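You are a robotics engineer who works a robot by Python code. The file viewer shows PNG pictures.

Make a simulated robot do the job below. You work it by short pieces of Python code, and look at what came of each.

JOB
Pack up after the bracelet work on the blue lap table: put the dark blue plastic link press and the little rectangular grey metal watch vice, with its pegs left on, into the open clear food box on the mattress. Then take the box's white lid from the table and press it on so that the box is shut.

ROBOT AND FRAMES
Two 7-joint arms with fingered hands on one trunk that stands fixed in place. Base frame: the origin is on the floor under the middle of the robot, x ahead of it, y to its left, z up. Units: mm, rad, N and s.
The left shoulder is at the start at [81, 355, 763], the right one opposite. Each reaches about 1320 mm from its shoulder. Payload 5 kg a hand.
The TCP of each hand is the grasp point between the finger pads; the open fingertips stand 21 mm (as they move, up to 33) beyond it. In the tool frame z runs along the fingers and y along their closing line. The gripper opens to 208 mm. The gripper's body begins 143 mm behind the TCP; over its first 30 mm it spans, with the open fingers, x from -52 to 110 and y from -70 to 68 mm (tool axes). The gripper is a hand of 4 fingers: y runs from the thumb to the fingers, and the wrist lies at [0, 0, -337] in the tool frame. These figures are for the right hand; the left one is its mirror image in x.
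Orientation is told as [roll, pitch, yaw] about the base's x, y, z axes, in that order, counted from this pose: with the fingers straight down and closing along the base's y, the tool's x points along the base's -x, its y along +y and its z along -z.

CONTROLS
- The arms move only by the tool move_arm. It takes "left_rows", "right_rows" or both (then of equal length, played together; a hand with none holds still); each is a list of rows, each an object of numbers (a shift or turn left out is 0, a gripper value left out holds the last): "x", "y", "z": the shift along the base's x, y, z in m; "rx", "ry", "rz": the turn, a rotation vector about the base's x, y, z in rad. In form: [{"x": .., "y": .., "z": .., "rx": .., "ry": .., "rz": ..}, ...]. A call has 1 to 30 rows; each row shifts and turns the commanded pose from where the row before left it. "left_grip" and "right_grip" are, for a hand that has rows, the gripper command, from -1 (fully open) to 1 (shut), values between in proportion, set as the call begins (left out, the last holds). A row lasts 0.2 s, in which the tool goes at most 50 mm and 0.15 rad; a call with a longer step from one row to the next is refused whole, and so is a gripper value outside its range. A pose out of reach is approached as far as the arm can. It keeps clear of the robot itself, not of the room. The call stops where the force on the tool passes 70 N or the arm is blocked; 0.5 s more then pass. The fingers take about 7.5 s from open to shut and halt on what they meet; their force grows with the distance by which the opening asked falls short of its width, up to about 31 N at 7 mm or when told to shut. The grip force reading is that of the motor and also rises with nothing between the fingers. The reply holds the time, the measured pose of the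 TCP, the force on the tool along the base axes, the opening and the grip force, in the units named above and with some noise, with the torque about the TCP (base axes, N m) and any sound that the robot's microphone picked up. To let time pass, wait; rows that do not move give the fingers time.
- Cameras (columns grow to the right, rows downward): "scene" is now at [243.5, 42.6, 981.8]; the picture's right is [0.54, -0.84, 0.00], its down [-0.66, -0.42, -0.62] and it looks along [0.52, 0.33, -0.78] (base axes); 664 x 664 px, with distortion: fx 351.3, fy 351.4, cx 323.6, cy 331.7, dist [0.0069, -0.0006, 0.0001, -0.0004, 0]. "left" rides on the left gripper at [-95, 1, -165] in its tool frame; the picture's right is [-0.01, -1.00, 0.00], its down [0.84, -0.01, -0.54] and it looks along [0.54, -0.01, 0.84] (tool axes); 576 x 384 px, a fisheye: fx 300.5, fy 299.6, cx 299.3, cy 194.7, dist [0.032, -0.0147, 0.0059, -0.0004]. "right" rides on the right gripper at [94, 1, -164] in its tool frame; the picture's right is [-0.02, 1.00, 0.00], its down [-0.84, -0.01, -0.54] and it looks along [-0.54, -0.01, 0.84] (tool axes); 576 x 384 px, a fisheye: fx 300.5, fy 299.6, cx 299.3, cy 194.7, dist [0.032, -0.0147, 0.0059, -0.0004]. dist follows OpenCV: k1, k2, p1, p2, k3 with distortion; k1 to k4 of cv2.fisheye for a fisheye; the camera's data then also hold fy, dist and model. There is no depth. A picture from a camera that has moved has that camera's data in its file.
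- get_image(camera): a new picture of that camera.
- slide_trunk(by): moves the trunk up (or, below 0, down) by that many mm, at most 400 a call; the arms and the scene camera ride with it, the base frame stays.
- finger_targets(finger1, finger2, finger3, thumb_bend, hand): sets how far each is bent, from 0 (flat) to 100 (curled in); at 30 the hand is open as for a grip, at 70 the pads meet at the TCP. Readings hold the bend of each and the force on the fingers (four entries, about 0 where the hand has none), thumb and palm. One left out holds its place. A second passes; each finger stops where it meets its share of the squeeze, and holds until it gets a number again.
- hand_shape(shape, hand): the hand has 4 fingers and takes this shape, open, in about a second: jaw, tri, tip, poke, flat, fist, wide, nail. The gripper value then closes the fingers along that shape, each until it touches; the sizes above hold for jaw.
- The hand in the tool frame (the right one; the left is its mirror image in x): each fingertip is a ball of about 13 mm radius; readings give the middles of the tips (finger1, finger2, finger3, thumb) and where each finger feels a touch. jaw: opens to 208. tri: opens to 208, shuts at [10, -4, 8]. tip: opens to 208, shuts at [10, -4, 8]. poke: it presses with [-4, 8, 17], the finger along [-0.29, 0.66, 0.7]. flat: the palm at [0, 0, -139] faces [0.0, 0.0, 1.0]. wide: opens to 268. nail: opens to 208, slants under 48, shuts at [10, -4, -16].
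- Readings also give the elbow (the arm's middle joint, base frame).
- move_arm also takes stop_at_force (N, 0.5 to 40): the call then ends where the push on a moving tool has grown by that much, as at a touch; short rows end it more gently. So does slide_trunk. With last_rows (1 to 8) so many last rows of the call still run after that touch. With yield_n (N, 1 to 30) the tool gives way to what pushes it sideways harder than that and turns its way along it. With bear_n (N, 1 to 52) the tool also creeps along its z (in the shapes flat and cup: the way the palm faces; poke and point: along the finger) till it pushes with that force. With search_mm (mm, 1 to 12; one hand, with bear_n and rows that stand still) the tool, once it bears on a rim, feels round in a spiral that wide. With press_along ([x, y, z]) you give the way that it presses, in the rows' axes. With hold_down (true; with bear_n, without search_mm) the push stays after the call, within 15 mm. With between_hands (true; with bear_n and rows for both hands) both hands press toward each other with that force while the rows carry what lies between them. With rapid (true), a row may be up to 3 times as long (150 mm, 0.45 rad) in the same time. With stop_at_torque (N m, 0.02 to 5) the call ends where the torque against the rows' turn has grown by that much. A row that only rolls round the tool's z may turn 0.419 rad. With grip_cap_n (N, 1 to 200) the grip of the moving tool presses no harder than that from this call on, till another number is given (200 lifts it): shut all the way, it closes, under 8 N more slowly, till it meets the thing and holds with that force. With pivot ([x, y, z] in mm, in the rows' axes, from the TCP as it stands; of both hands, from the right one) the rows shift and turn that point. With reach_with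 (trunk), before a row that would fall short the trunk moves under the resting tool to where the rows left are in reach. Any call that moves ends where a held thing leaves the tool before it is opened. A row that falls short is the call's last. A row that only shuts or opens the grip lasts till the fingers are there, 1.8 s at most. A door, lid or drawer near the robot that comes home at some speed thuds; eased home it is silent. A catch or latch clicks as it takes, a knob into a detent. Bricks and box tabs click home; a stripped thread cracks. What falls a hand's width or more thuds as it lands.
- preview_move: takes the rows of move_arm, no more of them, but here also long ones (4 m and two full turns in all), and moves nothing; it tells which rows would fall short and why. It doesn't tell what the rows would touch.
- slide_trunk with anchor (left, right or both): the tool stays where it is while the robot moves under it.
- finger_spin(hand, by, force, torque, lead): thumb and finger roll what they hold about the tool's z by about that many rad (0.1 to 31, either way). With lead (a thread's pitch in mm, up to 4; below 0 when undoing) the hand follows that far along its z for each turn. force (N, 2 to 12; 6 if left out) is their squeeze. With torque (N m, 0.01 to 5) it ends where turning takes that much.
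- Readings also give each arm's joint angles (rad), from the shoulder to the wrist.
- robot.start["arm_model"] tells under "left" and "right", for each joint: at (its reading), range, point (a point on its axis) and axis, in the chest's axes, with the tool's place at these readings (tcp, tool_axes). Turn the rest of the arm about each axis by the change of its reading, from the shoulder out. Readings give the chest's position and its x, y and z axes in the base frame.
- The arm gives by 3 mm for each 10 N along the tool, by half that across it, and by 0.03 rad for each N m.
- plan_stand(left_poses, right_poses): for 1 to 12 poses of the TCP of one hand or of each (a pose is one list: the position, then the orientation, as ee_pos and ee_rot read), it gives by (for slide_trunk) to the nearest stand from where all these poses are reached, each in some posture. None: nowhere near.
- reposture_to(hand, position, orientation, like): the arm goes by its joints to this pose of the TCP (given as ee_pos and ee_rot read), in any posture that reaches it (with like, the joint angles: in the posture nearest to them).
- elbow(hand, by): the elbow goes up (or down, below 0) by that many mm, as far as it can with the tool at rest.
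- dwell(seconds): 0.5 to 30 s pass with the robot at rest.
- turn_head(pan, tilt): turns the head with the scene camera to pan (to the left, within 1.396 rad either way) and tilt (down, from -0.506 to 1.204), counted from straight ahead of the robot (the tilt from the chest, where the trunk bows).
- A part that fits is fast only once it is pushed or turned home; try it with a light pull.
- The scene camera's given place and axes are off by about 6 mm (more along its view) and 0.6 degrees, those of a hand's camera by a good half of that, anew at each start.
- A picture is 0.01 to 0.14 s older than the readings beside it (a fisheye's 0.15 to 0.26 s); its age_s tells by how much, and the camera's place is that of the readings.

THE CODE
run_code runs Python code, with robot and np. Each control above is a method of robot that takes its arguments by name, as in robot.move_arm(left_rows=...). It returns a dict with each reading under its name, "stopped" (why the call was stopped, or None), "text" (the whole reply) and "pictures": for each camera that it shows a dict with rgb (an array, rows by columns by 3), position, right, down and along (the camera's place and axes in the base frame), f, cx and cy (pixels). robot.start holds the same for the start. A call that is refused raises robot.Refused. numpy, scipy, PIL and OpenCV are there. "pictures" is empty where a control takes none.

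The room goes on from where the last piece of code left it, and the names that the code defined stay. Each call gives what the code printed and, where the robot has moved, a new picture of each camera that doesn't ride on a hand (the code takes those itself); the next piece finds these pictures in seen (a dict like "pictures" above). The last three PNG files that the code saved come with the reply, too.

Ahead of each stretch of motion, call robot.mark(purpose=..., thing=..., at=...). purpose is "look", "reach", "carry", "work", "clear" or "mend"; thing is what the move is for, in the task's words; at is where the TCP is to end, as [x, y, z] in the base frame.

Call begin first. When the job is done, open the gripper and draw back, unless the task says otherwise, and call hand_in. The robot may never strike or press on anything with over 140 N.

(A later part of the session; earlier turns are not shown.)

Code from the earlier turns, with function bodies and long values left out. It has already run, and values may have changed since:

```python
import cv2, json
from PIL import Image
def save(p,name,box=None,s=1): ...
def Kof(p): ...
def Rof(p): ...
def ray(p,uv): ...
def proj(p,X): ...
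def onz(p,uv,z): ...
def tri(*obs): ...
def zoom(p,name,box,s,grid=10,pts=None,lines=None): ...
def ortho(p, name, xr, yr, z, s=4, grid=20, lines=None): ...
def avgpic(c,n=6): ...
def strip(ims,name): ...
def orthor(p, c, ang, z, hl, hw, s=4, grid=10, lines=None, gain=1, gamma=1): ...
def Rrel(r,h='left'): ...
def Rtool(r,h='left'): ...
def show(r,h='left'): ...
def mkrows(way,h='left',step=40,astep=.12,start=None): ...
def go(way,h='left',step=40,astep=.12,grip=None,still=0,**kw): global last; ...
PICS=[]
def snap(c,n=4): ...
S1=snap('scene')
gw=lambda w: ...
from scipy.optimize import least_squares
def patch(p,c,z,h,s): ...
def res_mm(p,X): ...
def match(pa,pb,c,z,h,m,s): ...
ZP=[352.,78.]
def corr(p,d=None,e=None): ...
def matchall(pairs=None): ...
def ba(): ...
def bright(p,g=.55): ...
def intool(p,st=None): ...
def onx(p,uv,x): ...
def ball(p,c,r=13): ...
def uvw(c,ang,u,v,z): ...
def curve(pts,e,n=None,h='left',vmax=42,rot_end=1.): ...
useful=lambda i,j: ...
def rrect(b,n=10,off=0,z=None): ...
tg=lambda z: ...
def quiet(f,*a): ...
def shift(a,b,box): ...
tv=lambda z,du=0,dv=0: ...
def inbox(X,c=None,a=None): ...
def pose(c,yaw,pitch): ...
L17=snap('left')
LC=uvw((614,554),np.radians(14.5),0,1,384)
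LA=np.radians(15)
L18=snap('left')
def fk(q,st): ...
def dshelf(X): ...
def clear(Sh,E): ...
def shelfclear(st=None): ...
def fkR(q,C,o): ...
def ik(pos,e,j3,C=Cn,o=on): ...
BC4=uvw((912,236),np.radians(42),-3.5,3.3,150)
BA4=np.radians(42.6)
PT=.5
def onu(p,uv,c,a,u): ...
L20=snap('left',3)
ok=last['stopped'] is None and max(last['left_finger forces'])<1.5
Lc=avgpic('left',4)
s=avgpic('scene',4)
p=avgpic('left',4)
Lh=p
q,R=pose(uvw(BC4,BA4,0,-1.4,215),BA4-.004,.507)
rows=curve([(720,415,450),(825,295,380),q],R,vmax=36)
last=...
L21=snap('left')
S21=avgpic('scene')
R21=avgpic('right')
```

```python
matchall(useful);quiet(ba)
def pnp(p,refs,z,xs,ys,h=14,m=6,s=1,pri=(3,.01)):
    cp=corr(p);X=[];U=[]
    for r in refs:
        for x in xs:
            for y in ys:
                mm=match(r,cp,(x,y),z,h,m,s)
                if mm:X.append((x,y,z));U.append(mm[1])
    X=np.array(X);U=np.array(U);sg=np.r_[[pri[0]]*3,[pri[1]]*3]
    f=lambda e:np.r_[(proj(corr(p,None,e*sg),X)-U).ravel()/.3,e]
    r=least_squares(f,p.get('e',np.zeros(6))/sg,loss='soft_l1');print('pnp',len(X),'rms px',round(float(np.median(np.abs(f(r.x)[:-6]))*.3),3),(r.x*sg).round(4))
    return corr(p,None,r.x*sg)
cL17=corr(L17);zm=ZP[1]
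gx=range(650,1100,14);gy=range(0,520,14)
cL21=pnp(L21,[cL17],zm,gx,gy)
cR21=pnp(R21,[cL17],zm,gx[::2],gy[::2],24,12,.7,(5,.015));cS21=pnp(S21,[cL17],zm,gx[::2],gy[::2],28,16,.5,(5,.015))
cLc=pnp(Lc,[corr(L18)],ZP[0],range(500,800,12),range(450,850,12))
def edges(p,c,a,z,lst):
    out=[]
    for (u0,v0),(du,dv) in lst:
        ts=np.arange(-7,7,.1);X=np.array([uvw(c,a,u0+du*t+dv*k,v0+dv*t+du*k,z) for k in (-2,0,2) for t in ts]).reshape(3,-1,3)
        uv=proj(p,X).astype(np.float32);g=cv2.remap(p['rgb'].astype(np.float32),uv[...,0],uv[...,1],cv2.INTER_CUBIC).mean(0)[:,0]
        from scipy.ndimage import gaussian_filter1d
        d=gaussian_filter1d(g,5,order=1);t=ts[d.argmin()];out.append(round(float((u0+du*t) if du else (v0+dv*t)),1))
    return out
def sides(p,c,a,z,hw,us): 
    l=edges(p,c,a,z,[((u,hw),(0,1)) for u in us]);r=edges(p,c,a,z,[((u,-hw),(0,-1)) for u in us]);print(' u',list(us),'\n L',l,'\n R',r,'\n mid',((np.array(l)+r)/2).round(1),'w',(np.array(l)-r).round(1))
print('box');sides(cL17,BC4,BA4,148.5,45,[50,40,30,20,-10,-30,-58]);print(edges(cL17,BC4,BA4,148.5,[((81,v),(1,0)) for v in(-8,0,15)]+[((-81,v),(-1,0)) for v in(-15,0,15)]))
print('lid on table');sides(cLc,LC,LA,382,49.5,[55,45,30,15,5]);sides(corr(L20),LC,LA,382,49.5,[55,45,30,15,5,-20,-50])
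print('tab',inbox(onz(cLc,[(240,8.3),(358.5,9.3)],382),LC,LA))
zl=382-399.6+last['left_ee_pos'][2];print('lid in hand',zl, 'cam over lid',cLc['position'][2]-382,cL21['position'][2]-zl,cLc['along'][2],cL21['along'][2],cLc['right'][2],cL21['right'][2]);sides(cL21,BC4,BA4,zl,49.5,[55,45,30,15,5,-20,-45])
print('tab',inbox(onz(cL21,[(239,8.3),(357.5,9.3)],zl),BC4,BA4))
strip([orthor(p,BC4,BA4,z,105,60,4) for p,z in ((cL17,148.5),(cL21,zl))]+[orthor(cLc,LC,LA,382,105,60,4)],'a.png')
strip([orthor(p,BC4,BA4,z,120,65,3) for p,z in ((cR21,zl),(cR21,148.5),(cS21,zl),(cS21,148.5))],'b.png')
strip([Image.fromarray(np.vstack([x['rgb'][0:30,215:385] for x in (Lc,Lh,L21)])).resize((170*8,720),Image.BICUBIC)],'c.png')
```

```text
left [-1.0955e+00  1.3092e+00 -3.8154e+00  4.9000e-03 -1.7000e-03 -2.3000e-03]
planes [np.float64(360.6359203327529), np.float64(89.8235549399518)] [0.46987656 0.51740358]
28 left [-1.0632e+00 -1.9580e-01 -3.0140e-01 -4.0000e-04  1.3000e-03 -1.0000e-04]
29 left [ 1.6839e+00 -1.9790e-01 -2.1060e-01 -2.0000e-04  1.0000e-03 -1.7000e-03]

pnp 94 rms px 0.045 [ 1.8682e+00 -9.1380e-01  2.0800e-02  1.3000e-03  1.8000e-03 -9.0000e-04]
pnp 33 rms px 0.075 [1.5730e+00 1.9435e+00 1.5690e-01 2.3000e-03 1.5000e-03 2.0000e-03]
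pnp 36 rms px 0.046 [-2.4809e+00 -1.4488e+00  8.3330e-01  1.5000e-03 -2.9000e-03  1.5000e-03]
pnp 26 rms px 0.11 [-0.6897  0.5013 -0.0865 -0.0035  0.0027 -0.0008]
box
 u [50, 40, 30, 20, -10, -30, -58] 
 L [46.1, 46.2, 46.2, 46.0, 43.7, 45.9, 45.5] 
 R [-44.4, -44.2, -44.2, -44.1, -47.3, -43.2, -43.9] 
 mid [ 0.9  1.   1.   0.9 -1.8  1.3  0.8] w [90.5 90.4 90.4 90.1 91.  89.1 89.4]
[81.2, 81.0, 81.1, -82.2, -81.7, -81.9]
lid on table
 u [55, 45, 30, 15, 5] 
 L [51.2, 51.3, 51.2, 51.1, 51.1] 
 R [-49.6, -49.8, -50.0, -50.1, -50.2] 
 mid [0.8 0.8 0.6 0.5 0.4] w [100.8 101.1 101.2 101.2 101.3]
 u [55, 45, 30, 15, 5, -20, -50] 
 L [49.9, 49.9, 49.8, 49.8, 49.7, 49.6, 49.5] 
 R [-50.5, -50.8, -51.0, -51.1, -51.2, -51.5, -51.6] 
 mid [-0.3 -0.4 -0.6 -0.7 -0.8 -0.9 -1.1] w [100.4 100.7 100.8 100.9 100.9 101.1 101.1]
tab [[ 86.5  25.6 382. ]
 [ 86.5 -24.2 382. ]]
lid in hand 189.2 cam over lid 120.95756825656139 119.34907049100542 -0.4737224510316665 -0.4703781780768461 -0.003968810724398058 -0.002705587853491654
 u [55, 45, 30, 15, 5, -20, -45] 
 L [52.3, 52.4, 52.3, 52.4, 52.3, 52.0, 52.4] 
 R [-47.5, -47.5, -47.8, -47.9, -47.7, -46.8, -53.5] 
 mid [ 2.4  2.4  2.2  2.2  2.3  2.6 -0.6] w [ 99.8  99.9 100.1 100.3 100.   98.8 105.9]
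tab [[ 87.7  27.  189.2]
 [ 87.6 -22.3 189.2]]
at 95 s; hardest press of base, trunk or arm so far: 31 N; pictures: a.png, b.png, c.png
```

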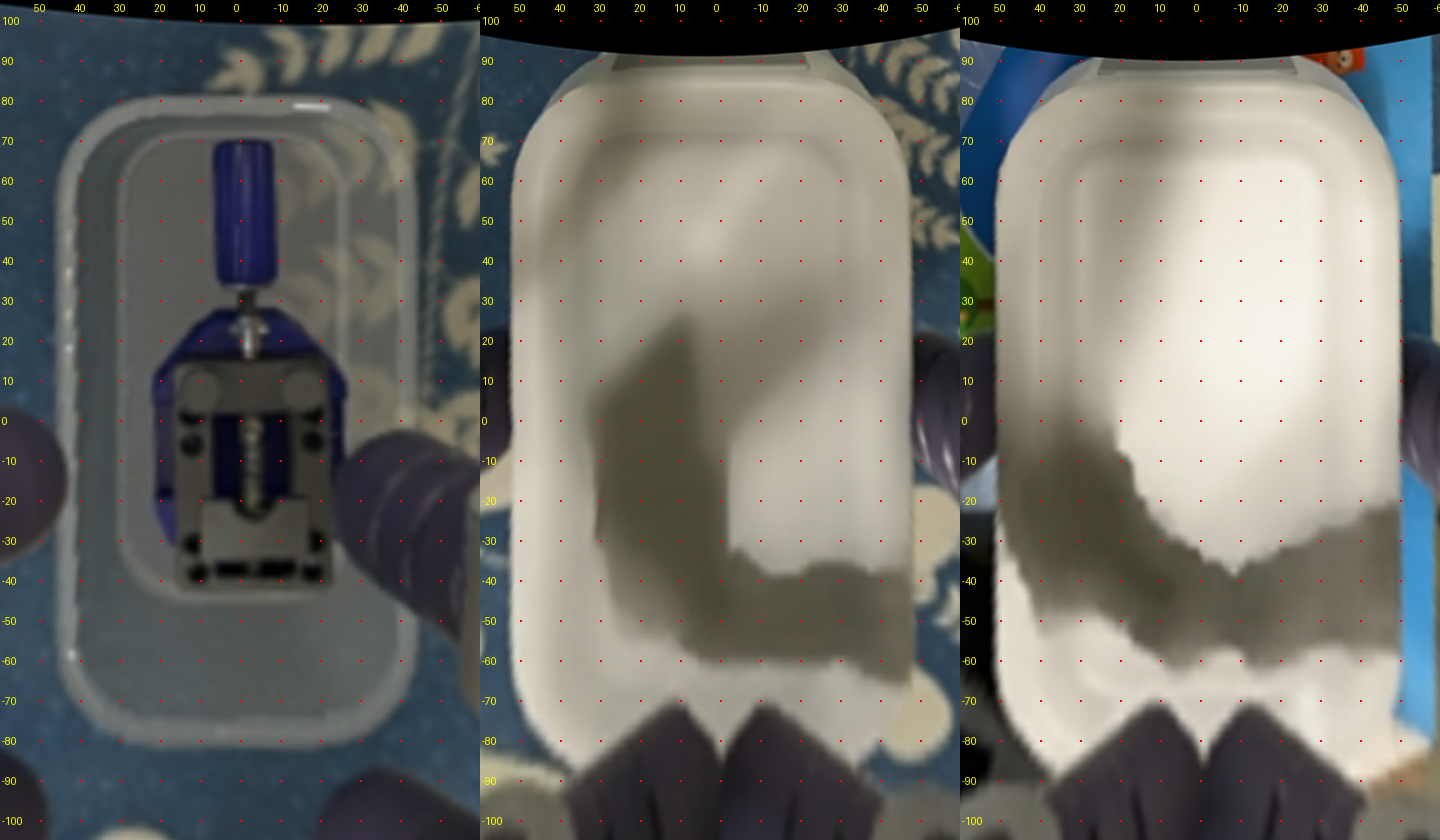

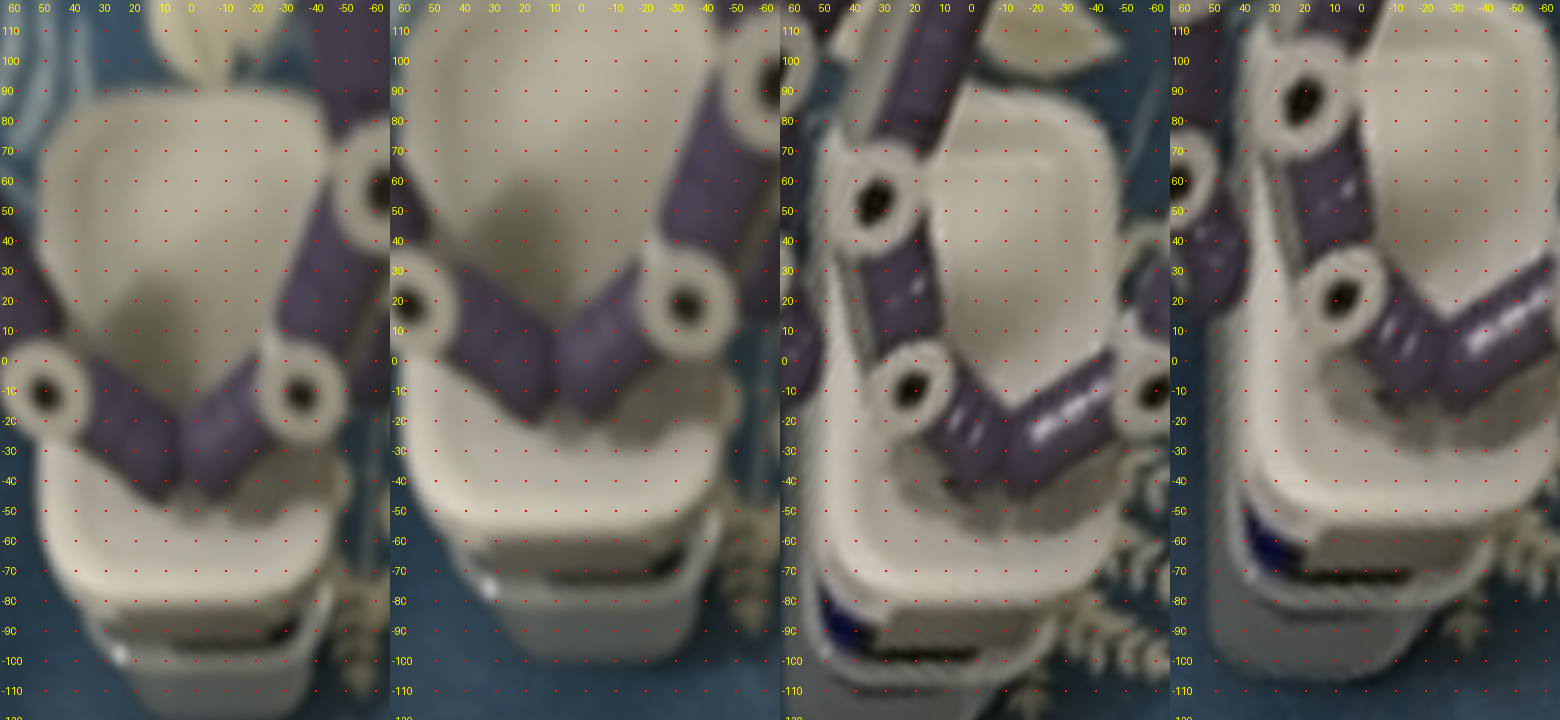

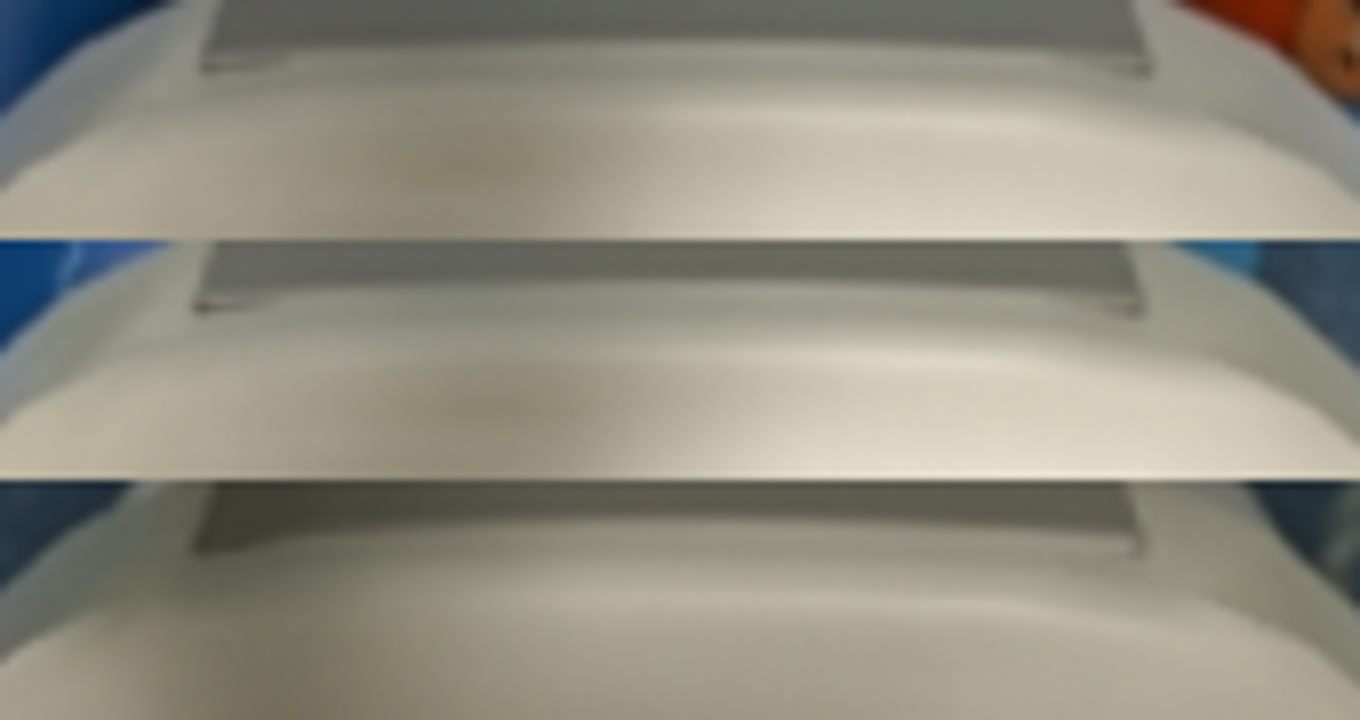

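```python
def lidpose():
    global Ln,cLn
    Ln=avgpic('left',4);Ln['cam']='left';Ln['state']=last
    cLn=pnp(Ln,[cL17],zm,gx,gy);z=cLn['position'][2]-117.7
    tb=inbox(onz(cLn,[(239,8.3),(357.5,9.3)],z),BC4,BA4)
    l=edges(cLn,BC4,BA4,z,[((u,49.5),(0,1)) for u in (55,40,20,-20,-40)]);r=edges(cLn,BC4,BA4,z,[((u,-49.5),(0,-1)) for u in (55,40,20)])
    print('tab top z',round(z,1),'centre u',round(tb[:,0].mean()-86.8,1),'tab v',round(tb[:,1].mean()-.95,1),'mid v',((np.array(l[:3])+r)/2-.95).round(1),'L',l,'pitch',round((cLn['along'][2]+.4730)/.88,4),'roll',round(cLn['right'][2]+.004,4))
def views():
    global Sn,Rn_
    Sn=avgpic('scene');Rn_=avgpic('right');Sn['cam']='scene';Rn_['cam']='right'
    strip([Image.fromarray(bright(Sn,.7)['rgb']).crop((305,400,395,490)).resize((720,720),Image.BICUBIC),Image.fromarray(bright(Rn_,.7)['rgb']).crop((325,140,425,240)).resize((720,720),Image.BICUBIC)],'b.png')
p0=np.array(last['left_ee_pos']);t=lambda dz:uvw(p0,BA4,-1.8,-1.3,p0[2]-dz)
rows=mkrows([(t(15),None)],step=5.2)+[dict(z=-.002)]*4
last=robot.move_arm(left_rows=rows,stop_at_force=3);show(last)
lidpose();views();save(Ln,'a.png',None,2)
```

```text
stopped None t 97.1
  ee_pos [893.3, 219.6, 184.2]
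  ee_rot [-0.003, 0.508, 0.737]
  contact_force [0.5, 1.3, -1.0]
  moment [0.0, -0.01, 0.04]
  gripper_width 59.7
  gripper_force 21.4
  bend [52.0, 71.0, 71.0, 53.0]
  finger forces [20.9, 0.1, 0.0, 0.1, 20.9, 0.1]
  fingertips [[-29.4, 59.6, 8.5], [28.4, 9.6, 6.1], [28.3, -10.2, 6.1], [-28.6, -56.9, 7.5]]
  joint angles [1.607, 0.271, -1.627, 0.62, -1.166, 1.55, -0.538]
  elbow [575.4, 456.0, 608.3]
  left_touch: [[-29.7, 49.4, 8.4], -, -, [-28.7, -46.9, 7.7]]
  left joints allow a turn about the tool's z of: [2.443, -3.665]
  trunk travel left (down, up): [-115.0, 506.0]
  chest position: [73.8, -0.5, 737.7]
  hardest press of base, trunk or arm so far: 31 N
  stops so far: 1
pnp 98 rms px 0.072 [ 4.367e-01  4.271e-01 -7.012e-01  2.200e-03  5.000e-04 -7.000e-04]
tab top z 168.7 centre u -0.4 tab v -0.1 mid v [-0.  -0.  -0.2] L [50.2, 50.3, 50.3, 50.0, 50.3] pitch 0.0051 roll 0.0018
at 97 s; hardest press of base, trunk or arm so far: 31 N; pictures: scene, b.png, a.png
```

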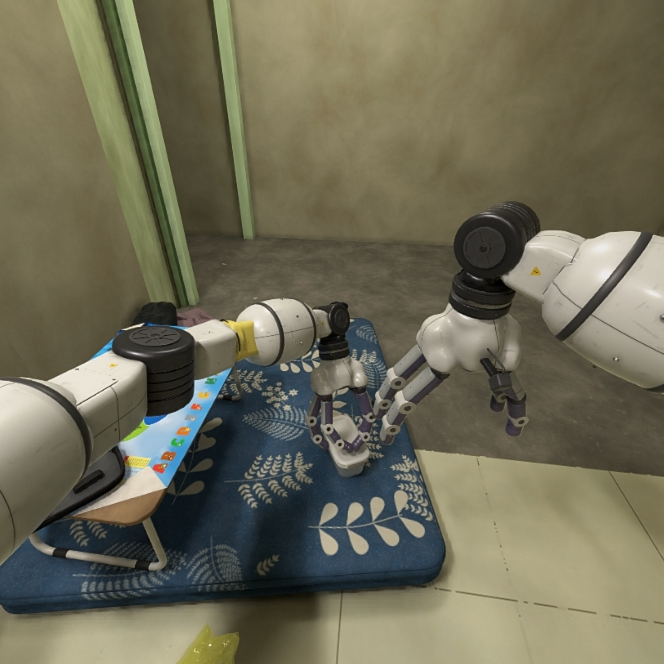

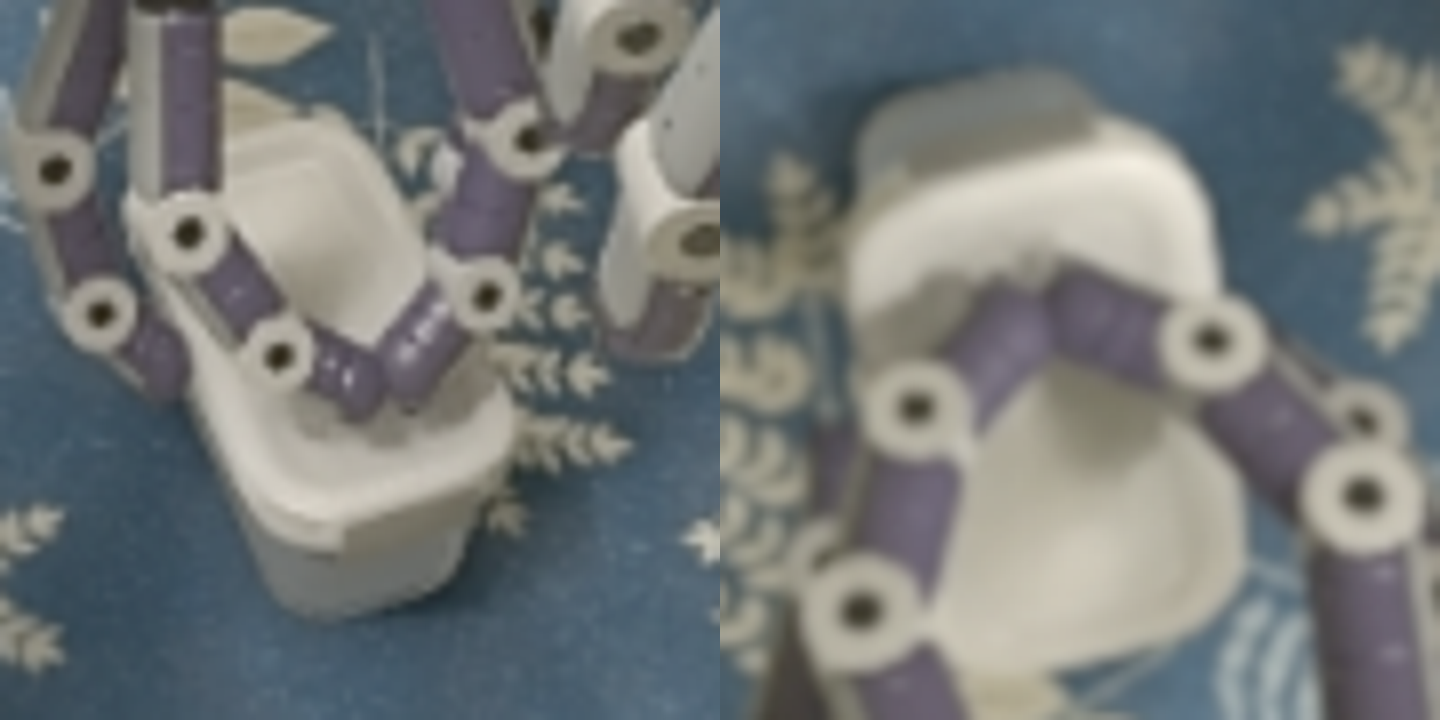

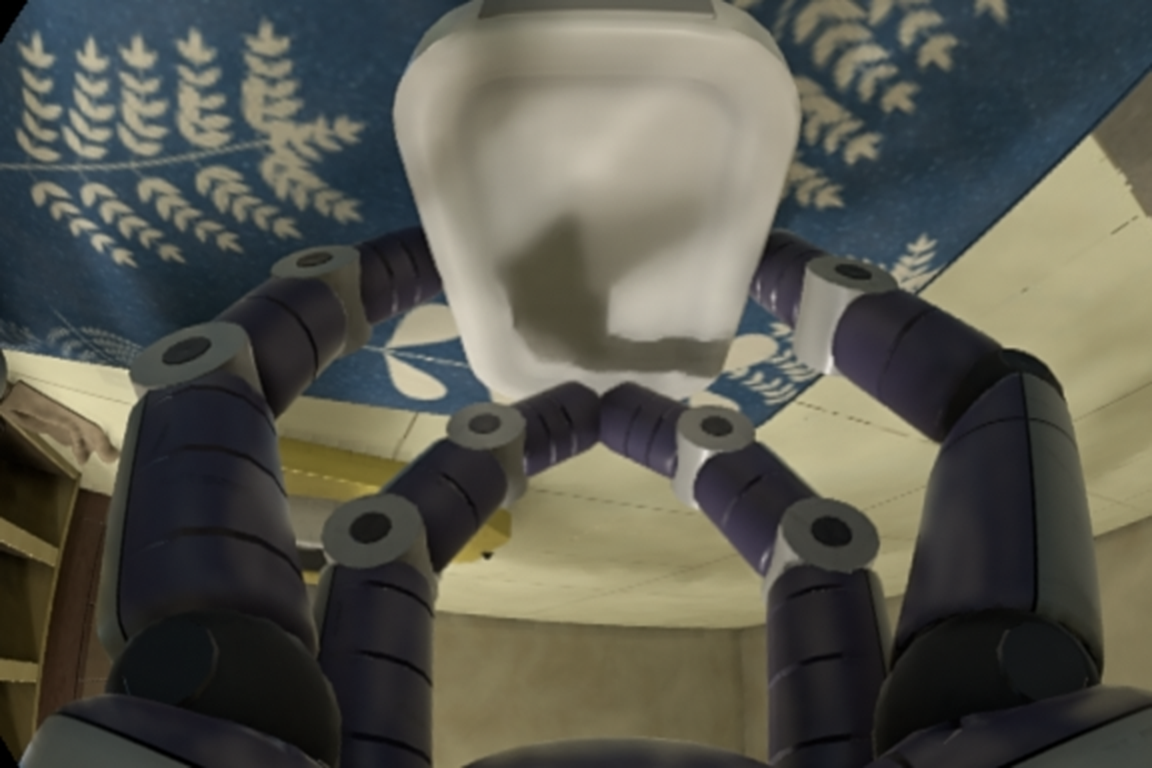

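```python
p0=np.array(last['left_ee_pos'])
robot.mark(purpose='work',thing="box's white lid",at=[float(p0[0]),float(p0[1]),165])
last=robot.move_arm(left_rows=[dict(z=-.0015)]*16,stop_at_force=6);show(last)
lidpose();views();save(Ln,'a.png',None,2)
```

```text
stopped stopped in row 12 (left hand): the force on the tool changed by as much as was asked; the commanded pose now lies on the row's line, as far along as the tool got t 100.0
  ee_pos [892.4, 219.2, 171.5]
  ee_rot [-0.003, 0.504, 0.739]
  contact_force [-1.9, 0.2, 1.7]
  moment [0.04, 0.0, 0.01]
  gripper_width 59.2
  gripper_force 21.7
  bend [52.0, 71.0, 71.0, 53.0]
  finger forces [21.6, 0.0, 0.0, 0.1, 21.2, 0.1]
  fingertips [[-29.4, 59.6, 8.5], [28.4, 9.6, 6.1], [28.3, -10.2, 6.1], [-28.6, -56.9, 7.5]]
  joint angles [1.595, 0.253, -1.627, 0.586, -1.171, 1.545, -0.557]
  elbow [574.2, 449.6, 598.3]
  left_touch: [[-30.2, 50.3, 8.0], -, -, [-28.0, -46.9, 8.3]]
  left joints allow a turn about the tool's z of: [2.443, -3.665]
  trunk travel left (down, up): [-116.0, 505.0]
  chest position: [73.7, -0.5, 737.7]
  hardest press of base, trunk or arm so far: 31 N
  stops so far: 1
  stopped in row 12 (left hand): the force on the tool changed by as much as was asked; the commanded pose now lies on the row's line, as far along as the tool got
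pnp 102 rms px 0.048 [-0.6696 -0.479   0.2244 -0.001   0.0014  0.0008]
tab top z 155.6 centre u -0.2 tab v -0.3 mid v [-0.1 -0.1 -0.2] L [50.1, 50.2, 50.2, 50.1, 49.7] pitch 0.0 roll -0.0008
at 100 s; hardest press of base, trunk or arm so far: 31 N; pictures: scene, b.png, a.png
```

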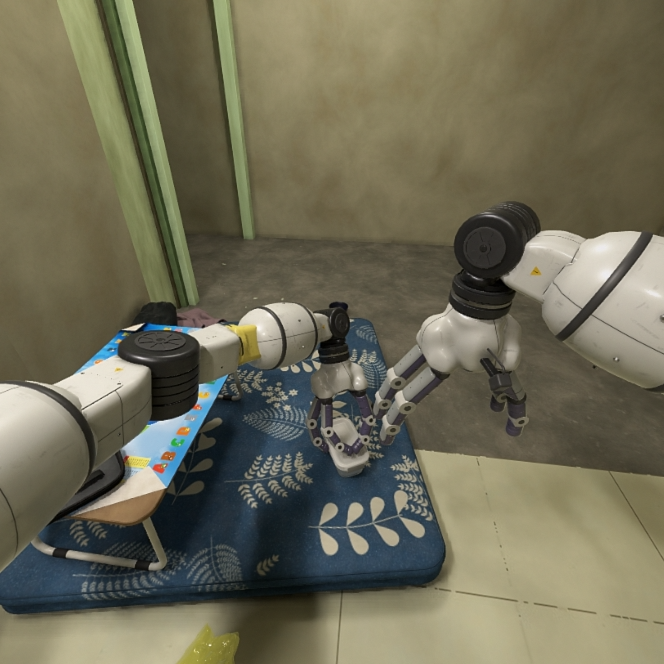

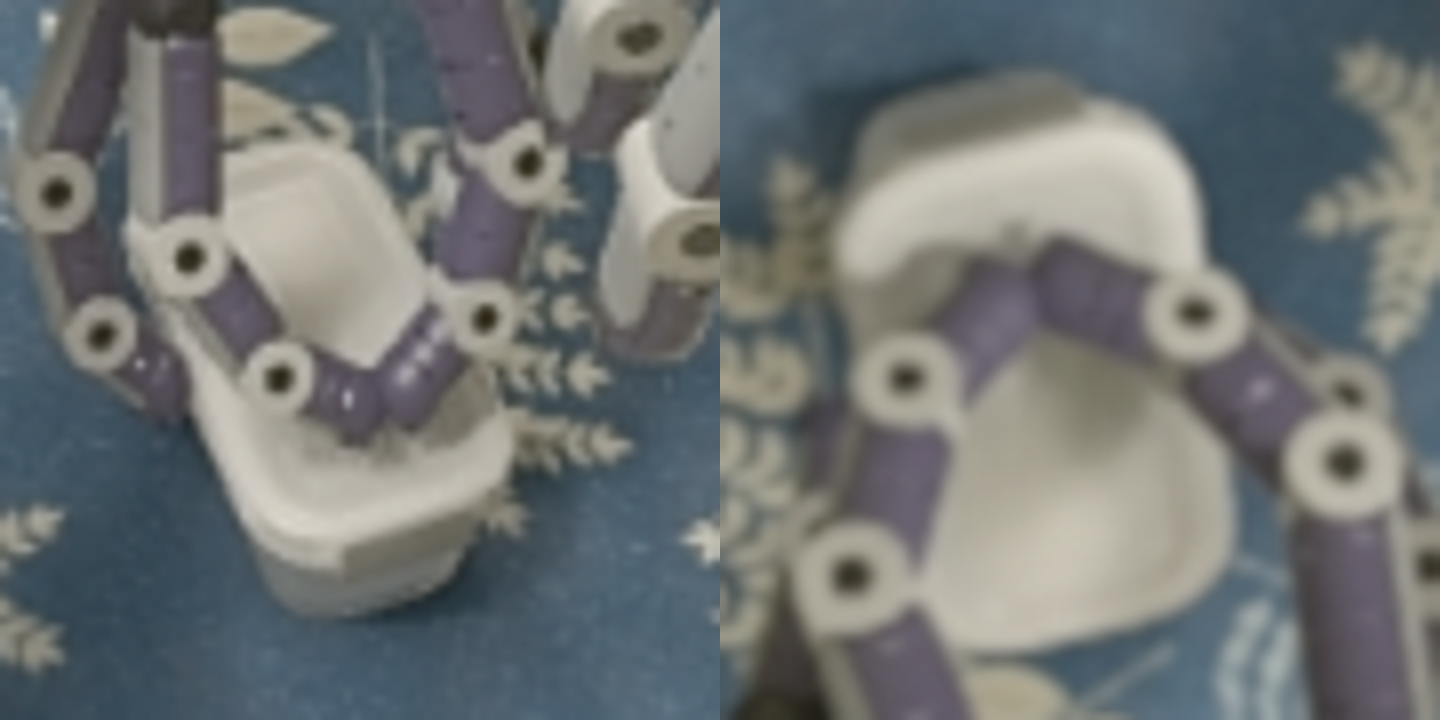

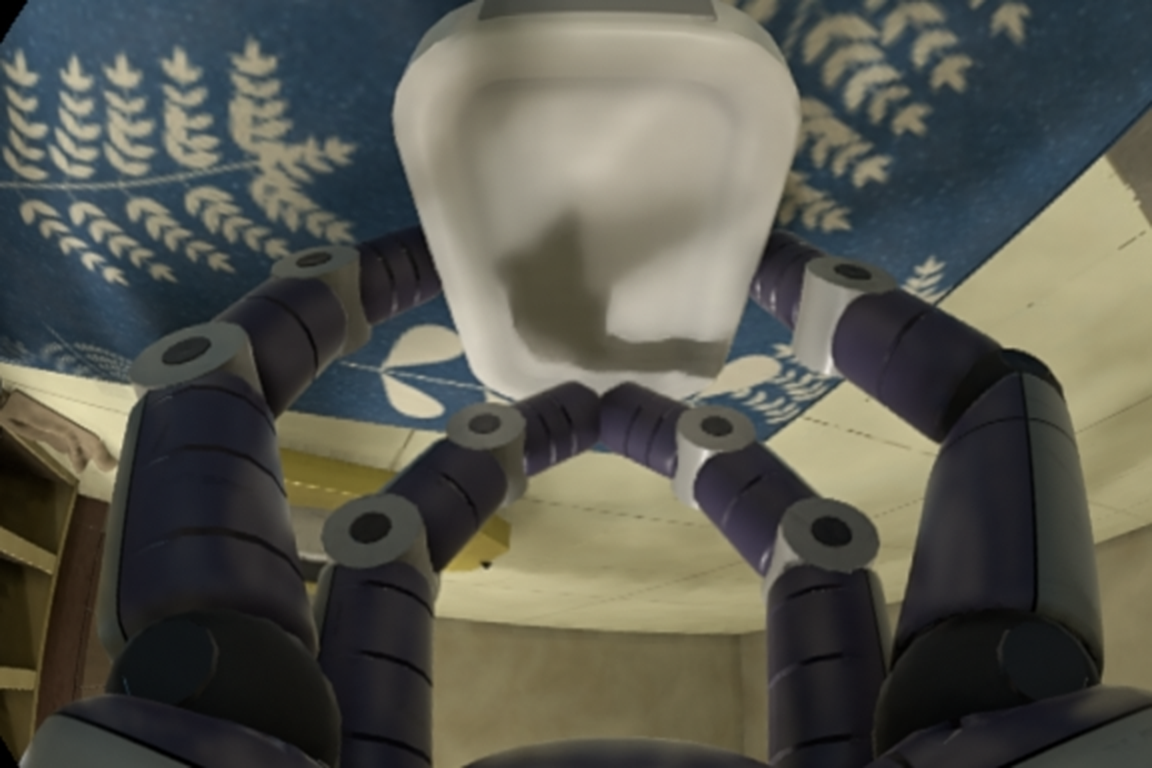

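```python
Lrest=Ln;Srest=Sn;Rrest=Rn_
dd=uvw((0,0),BA4,-.22,0,-1)/1000
last=robot.move_arm(left_rows=[dict(x=float(dd[0]),y=float(dd[1]),z=float(dd[2]))]*13,stop_at_force=22);show(last)
lidpose();views()
strip([Image.fromarray(x['rgb']).crop((150,0,450,250)).resize((750,625),Image.BICUBIC) for x in (Lrest,Ln)],'a.png')
```

```text
stopped stopped in row 13 (left hand): the force on the tool changed by as much as was asked; the commanded pose now lies on the row's line, as far along as the tool got t 103.1
  ee_pos [893.8, 218.8, 168.4]
  ee_rot [-0.002, 0.488, 0.737]
  contact_force [-0.3, -0.2, 5.0]
  moment [0.02, 0.0, 0.03]
  gripper_width 59.3
  gripper_force 21.9
  bend [52.0, 71.0, 71.0, 53.0]
  finger forces [22.1, 0.0, 0.0, 0.1, 22.3, 0.0]
  fingertips [[-29.4, 59.6, 8.5], [28.4, 9.6, 6.1], [28.3, -10.2, 6.1], [-29.4, -55.9, 7.6]]
  joint angles [1.597, 0.265, -1.63, 0.616, -1.182, 1.529, -0.538]
  elbow [574.5, 453.4, 599.6]
  left_touch: [[-29.7, 50.4, 7.8], -, -, [-29.2, -47.7, 7.8]]
  left joints allow a turn about the tool's z of: [2.443, -3.665]
  trunk travel left (down, up): [-116.0, 505.0]
  chest position: [72.9, -0.3, 738.3]
  heard: snap
  hardest press of base, trunk or arm so far: 31 N
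  stops so far: 1
  stopped in row 13 (left hand): the force on the tool changed by as much as was asked; the commanded pose now lies on the row's line, as far along as the tool got
pnp 105 rms px 0.063 [ 1.7188  0.2996  0.9268 -0.004   0.0032  0.003 ]
tab top z 156.8 centre u 0.5 tab v -0.8 mid v [-1.7 -0.5 -0.7] L [48.7, 48.8, 48.8, 48.7, 48.2] pitch -0.0202 roll -0.0032
at 103 s; hardest press of base, trunk or arm so far: 31 N; pictures: scene, b.png, a.png
```

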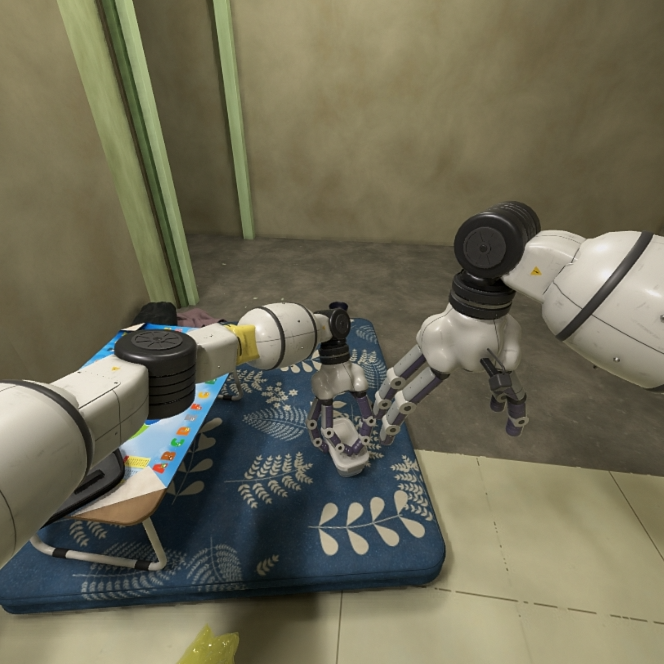

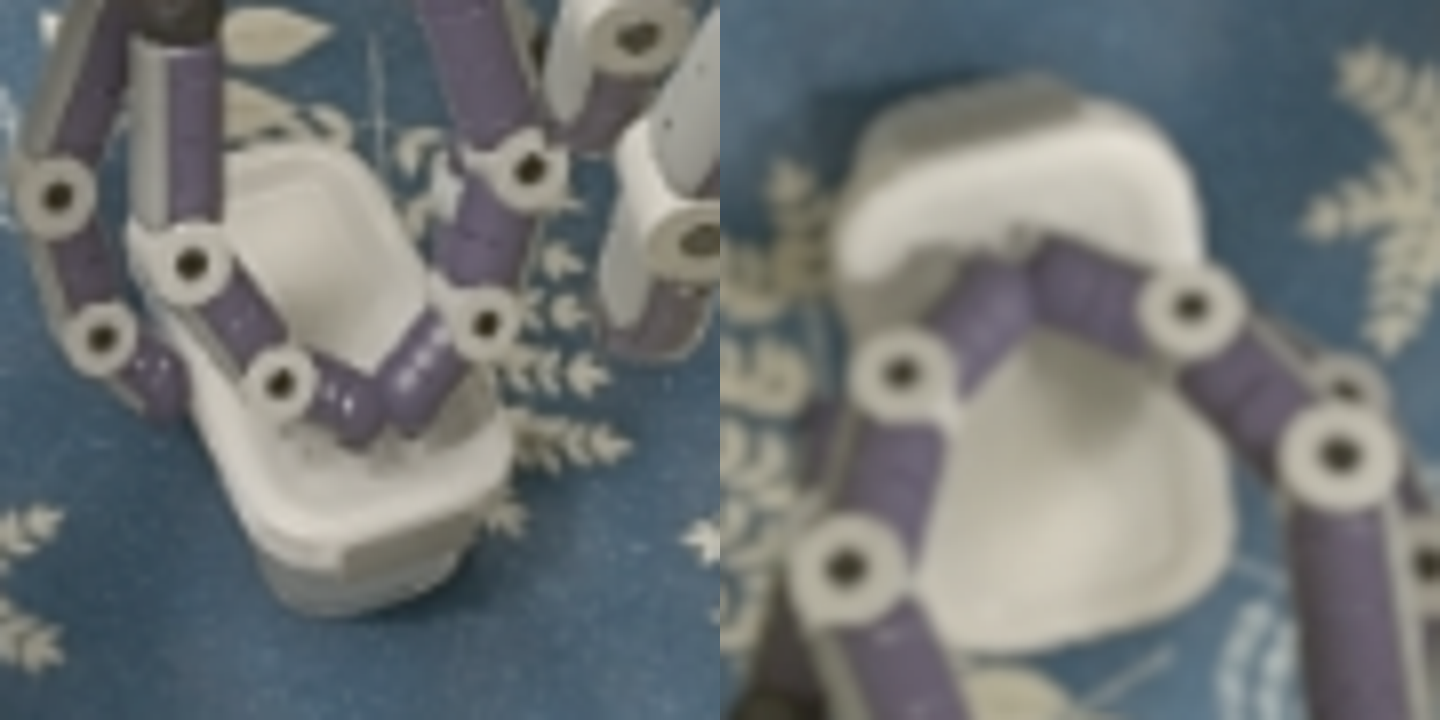

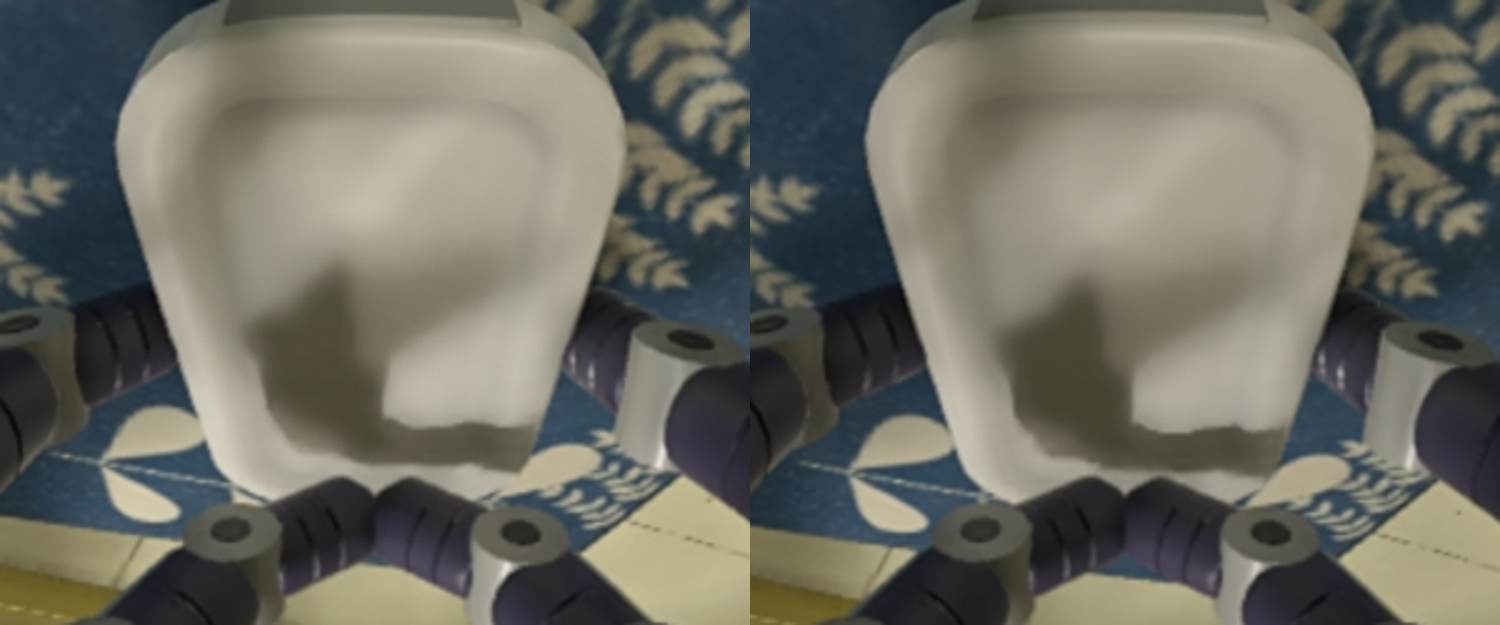

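```python
Ssn=Sn;Rsn=Rn_;p0=np.array(last['left_ee_pos'])
robot.mark(purpose='work',thing="box's white lid",at=(p0+[0,0,9]).tolist())
last=robot.move_arm(left_rows=[dict(z=.0025)]*4+[{}]*4,stop_at_force=12);show(last)
views()
strip([Image.fromarray(bright(x,.7)['rgb']).crop((315,430,385,490)).resize((700,600),Image.BICUBIC) for x in (Ssn,Sn)],'a.png')
```

```text
stopped None t 104.9
  ee_pos [891.1, 219.0, 176.9]
  ee_rot [-0.007, 0.501, 0.735]
  contact_force [0.5, -0.5, -3.1]
  moment [0.0, 0.03, 0.0]
  gripper_width 59.3
  gripper_force 22.1
  bend [52.0, 71.0, 71.0, 53.0]
  finger forces [21.6, 0.0, 0.0, 0.0, 21.6, 0.0]
  fingertips [[-29.4, 59.6, 8.5], [28.4, 9.6, 6.1], [28.3, -10.2, 6.1], [-29.4, -55.9, 7.6]]
  joint angles [1.6, 0.274, -1.621, 0.628, -1.173, 1.538, -0.536]
  elbow [573.6, 455.6, 601.6]
  left_mean force: [-0.05, -0.1, -1.74]
  left_touch: [[-30.1, 51.3, 7.4], -, -, [-29.0, -47.1, 7.5]]
  right_mean force: [-0.19, 0.08, 0.32]
  left joints allow a turn about the tool's z of: [2.443, -3.665]
  trunk travel left (down, up): [-116.0, 505.0]
  chest position: [73.0, -0.3, 738.6]
  hardest press of base, trunk or arm so far: 31 N
  stops so far: 1
at 105 s; hardest press of base, trunk or arm so far: 31 N; pictures: scene, b.png, a.png
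```

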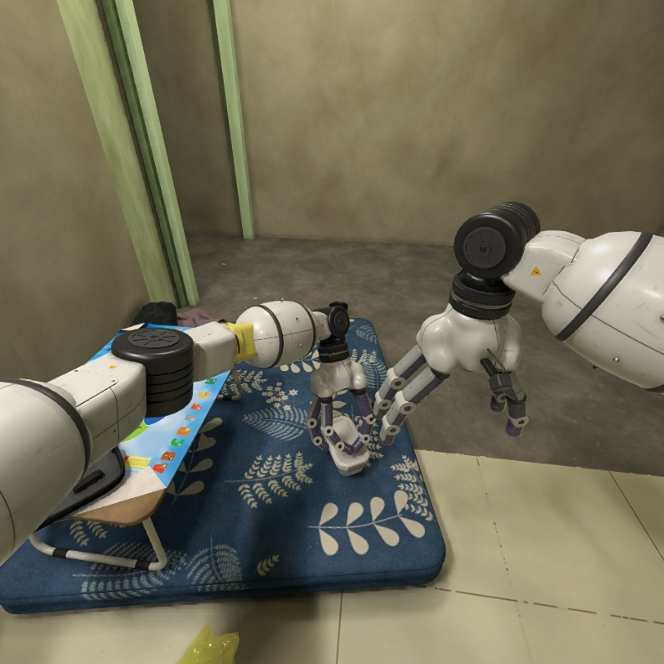

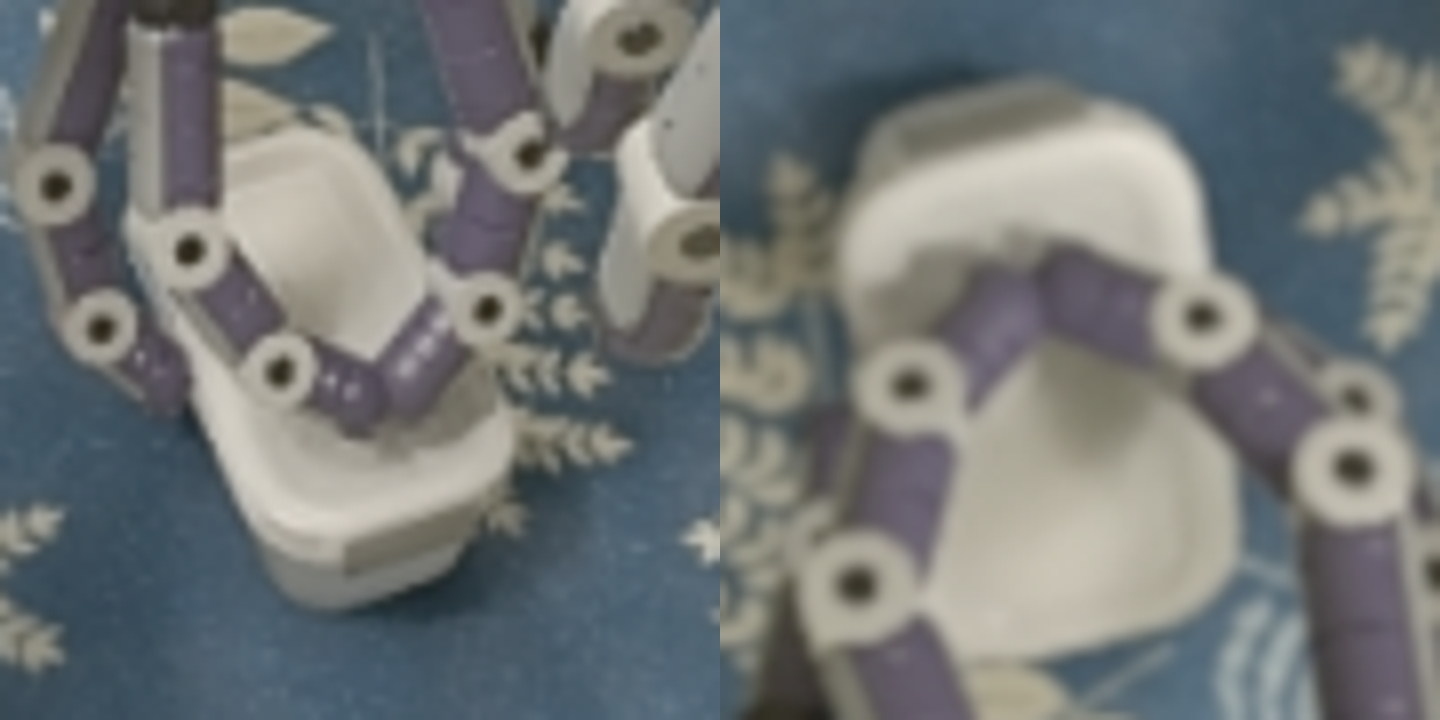

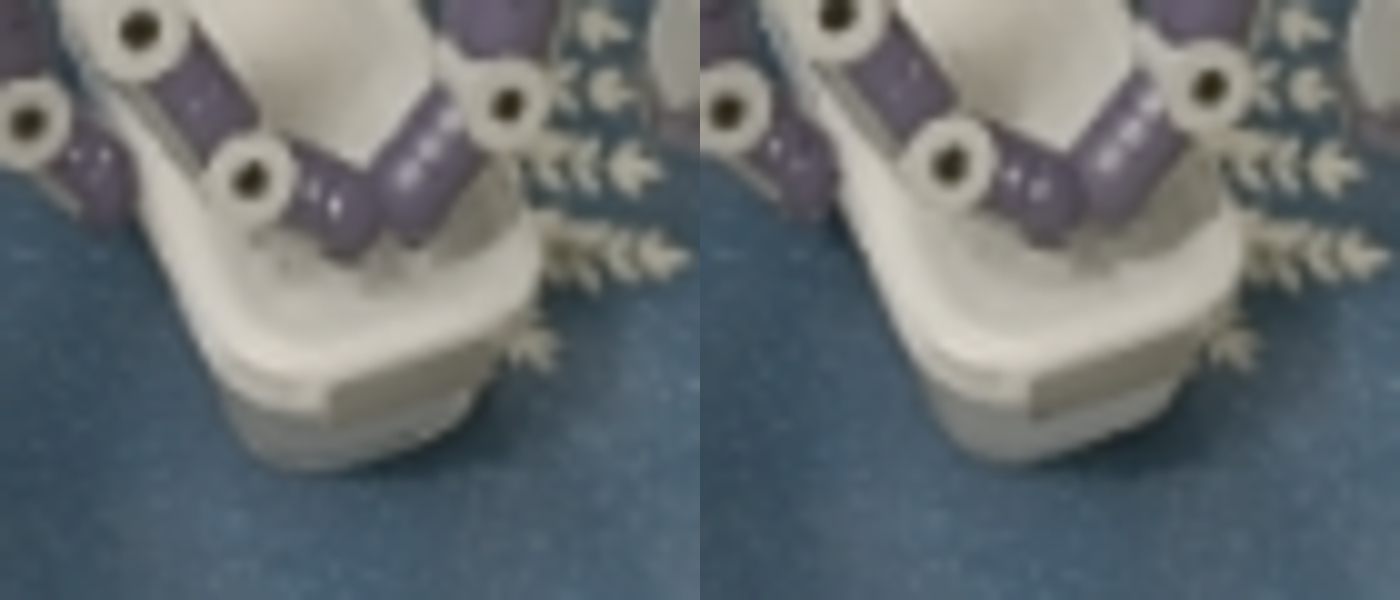

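```python
p0=np.array(last['left_ee_pos'])
robot.mark(purpose='carry',thing='shut food box',at=[float(p0[0]),float(p0[1]),170])
last=robot.move_arm(left_rows=[dict(z=-.002)]*2+[dict(z=-.0012)]*4,stop_at_force=4);show(last)
robot.mark(purpose='clear',thing="box's white lid",at=[915,290,350])
last=robot.finger_targets(finger1=48,thumb_bend=48,hand='left');show(last)
if max(last['left_finger forces'])<1:
    p0=np.array(last['left_ee_pos'])
    rows=curve([p0+[6,6,50],(915,290,350)],(0,.2,.6),vmax=30)
    last=robot.move_arm(left_rows=rows,left_grip=-1);show(last)
```

```text
stopped None t 106.6
  ee_pos [892.4, 219.5, 169.6]
  ee_rot [-0.006, 0.501, 0.738]
  contact_force [0.2, -1.2, 0.9]
  moment [0.06, 0.04, -0.01]
  gripper_width 59.1
  gripper_force 21.7
  bend [52.0, 71.0, 71.0, 53.0]
  finger forces [21.5, 0.0, 0.0, 0.0, 22.0, 0.0]
  fingertips [[-29.4, 59.6, 8.5], [28.4, 9.6, 6.1], [28.3, -10.2, 6.1], [-29.3, -57.2, 8.0]]
  joint angles [1.593, 0.262, -1.623, 0.602, -1.175, 1.536, -0.548]
  elbow [573.8, 448.8, 596.9]
  left_touch: [[-30.1, 50.2, 8.0], -, -, [-28.8, -47.9, 8.3]]
  left joints allow a turn about the tool's z of: [2.443, -3.665]
  trunk travel left (down, up): [-116.0, 505.0]
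  chest position: [72.8, -0.3, 738.7]
  hardest press of base, trunk or arm so far: 31 N
  stops so far: 1
stopped None t 107.6
  ee_pos [893.1, 219.1, 168.6]
  ee_rot [-0.008, 0.5, 0.737]
  contact_force [-0.2, -0.3, 0.1]
  moment [0.03, 0.01, -0.02]
  gripper_width 126.6
  gripper_force 0.0
  bend [48.0, 71.0, 71.0, 48.0]
  finger forces [0.1, 0.0, 0.0, 0.0, 0.0, 0.0]
  fingertips [[-29.0, 71.5, 8.3], [28.4, 9.6, 6.1], [28.3, -10.2, 6.1], [-29.4, -70.7, 8.4]]
  joint angles [1.592, 0.264, -1.623, 0.606, -1.176, 1.534, -0.55]
  elbow [575.8, 449.2, 598.3]
  left_mean force: [-0.21, 0.05, 0.73]
  right_mean force: [0.09, -0.17, -0.21]
  trunk travel left (down, up): [-116.0, 505.0]
  chest position: [72.9, -0.3, 738.6]
  hardest press of base, trunk or arm so far: 31 N
  stops so far: 1
stopped None t 110.0
  ee_pos [913.3, 291.7, 352.1]
  ee_rot [0.004, 0.208, 0.604]
  contact_force [0.4, -0.4, 0.6]
  moment [-0.03, 0.01, -0.01]
  gripper_width 207.4
  gripper_force 0.0
  bend [30.0, 30.0, 30.0, 30.0]
  finger forces [0.0, 0.1, 0.0, 0.0, 0.1, 0.1]
  fingertips [[-29.0, 117.0, 7.4], [28.4, 116.5, 9.2], [28.8, -117.3, 7.6], [-29.1, -117.3, 8.0]]
  joint angles [1.854, 0.478, -1.681, 1.068, -1.33, 1.552, -0.393]
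  elbow [560.7, 558.2, 727.2]
  left joints allow a turn about the tool's z of: [2.618, -3.665]
  trunk travel left (down, up): [-116.0, 505.0]
  chest position: [72.9, -0.9, 738.9]
  hardest press of base, trunk or arm so far: 31 N
  stops so far: 1
at 110 s; hardest press of base, trunk or arm so far: 31 N; pictures: scene
```

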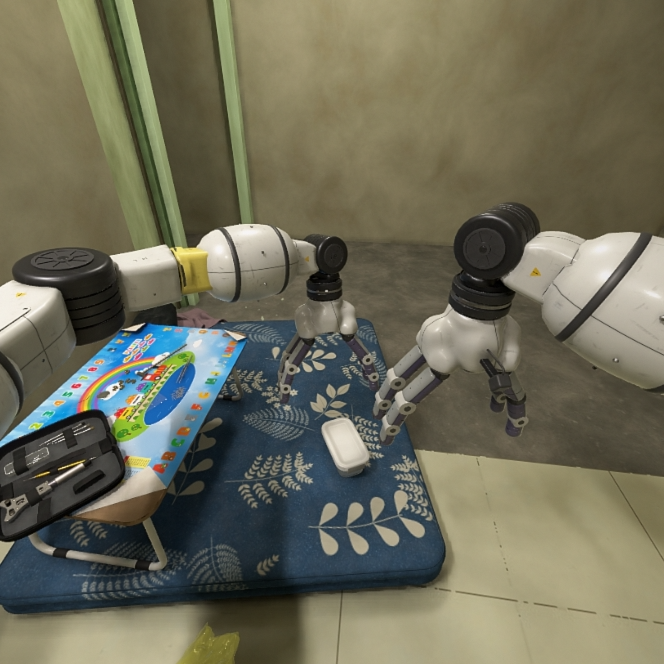

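```python
F={}
for c in ('scene','left','right'):F[c]=avgpic(c);F[c]['cam']=c
cF=[pnp(F['left'],[cL17],zm,gx[::2],gy[::2],18,8,1),pnp(F['right'],[cL17],zm,gx[::2],gy[::2],24,12,.7,(5,.015)),pnp(F['scene'],[cL17],zm,gx[::2],gy[::2],28,16,.5,(5,.015))]
strip([orthor(p,BC4,BA4,155,110,65,3.5) for p in cF],'a.png')
strip([ortho(p,None,(380,1020),(440,940),360,1.4,100) for p in (corr(S1),corr(F['scene']))],'b.png')
save(F['left'],'c.png',None,2)
```

```text
pnp 43 rms px 0.038 [-3.985e-01 -4.476e-01  9.339e-01  3.000e-04 -1.000e-03  3.000e-04]
pnp 33 rms px 0.077 [1.7574e+00 1.5570e+00 5.1640e-01 2.1000e-03 1.7000e-03 1.6000e-03]
pnp 37 rms px 0.055 [-1.4227e+00 -1.0363e+00  9.6980e-01  1.2000e-03 -2.3000e-03  8.0000e-04]
at 110 s; hardest press of base, trunk or arm so far: 31 N; pictures: a.png, b.png, c.png
```

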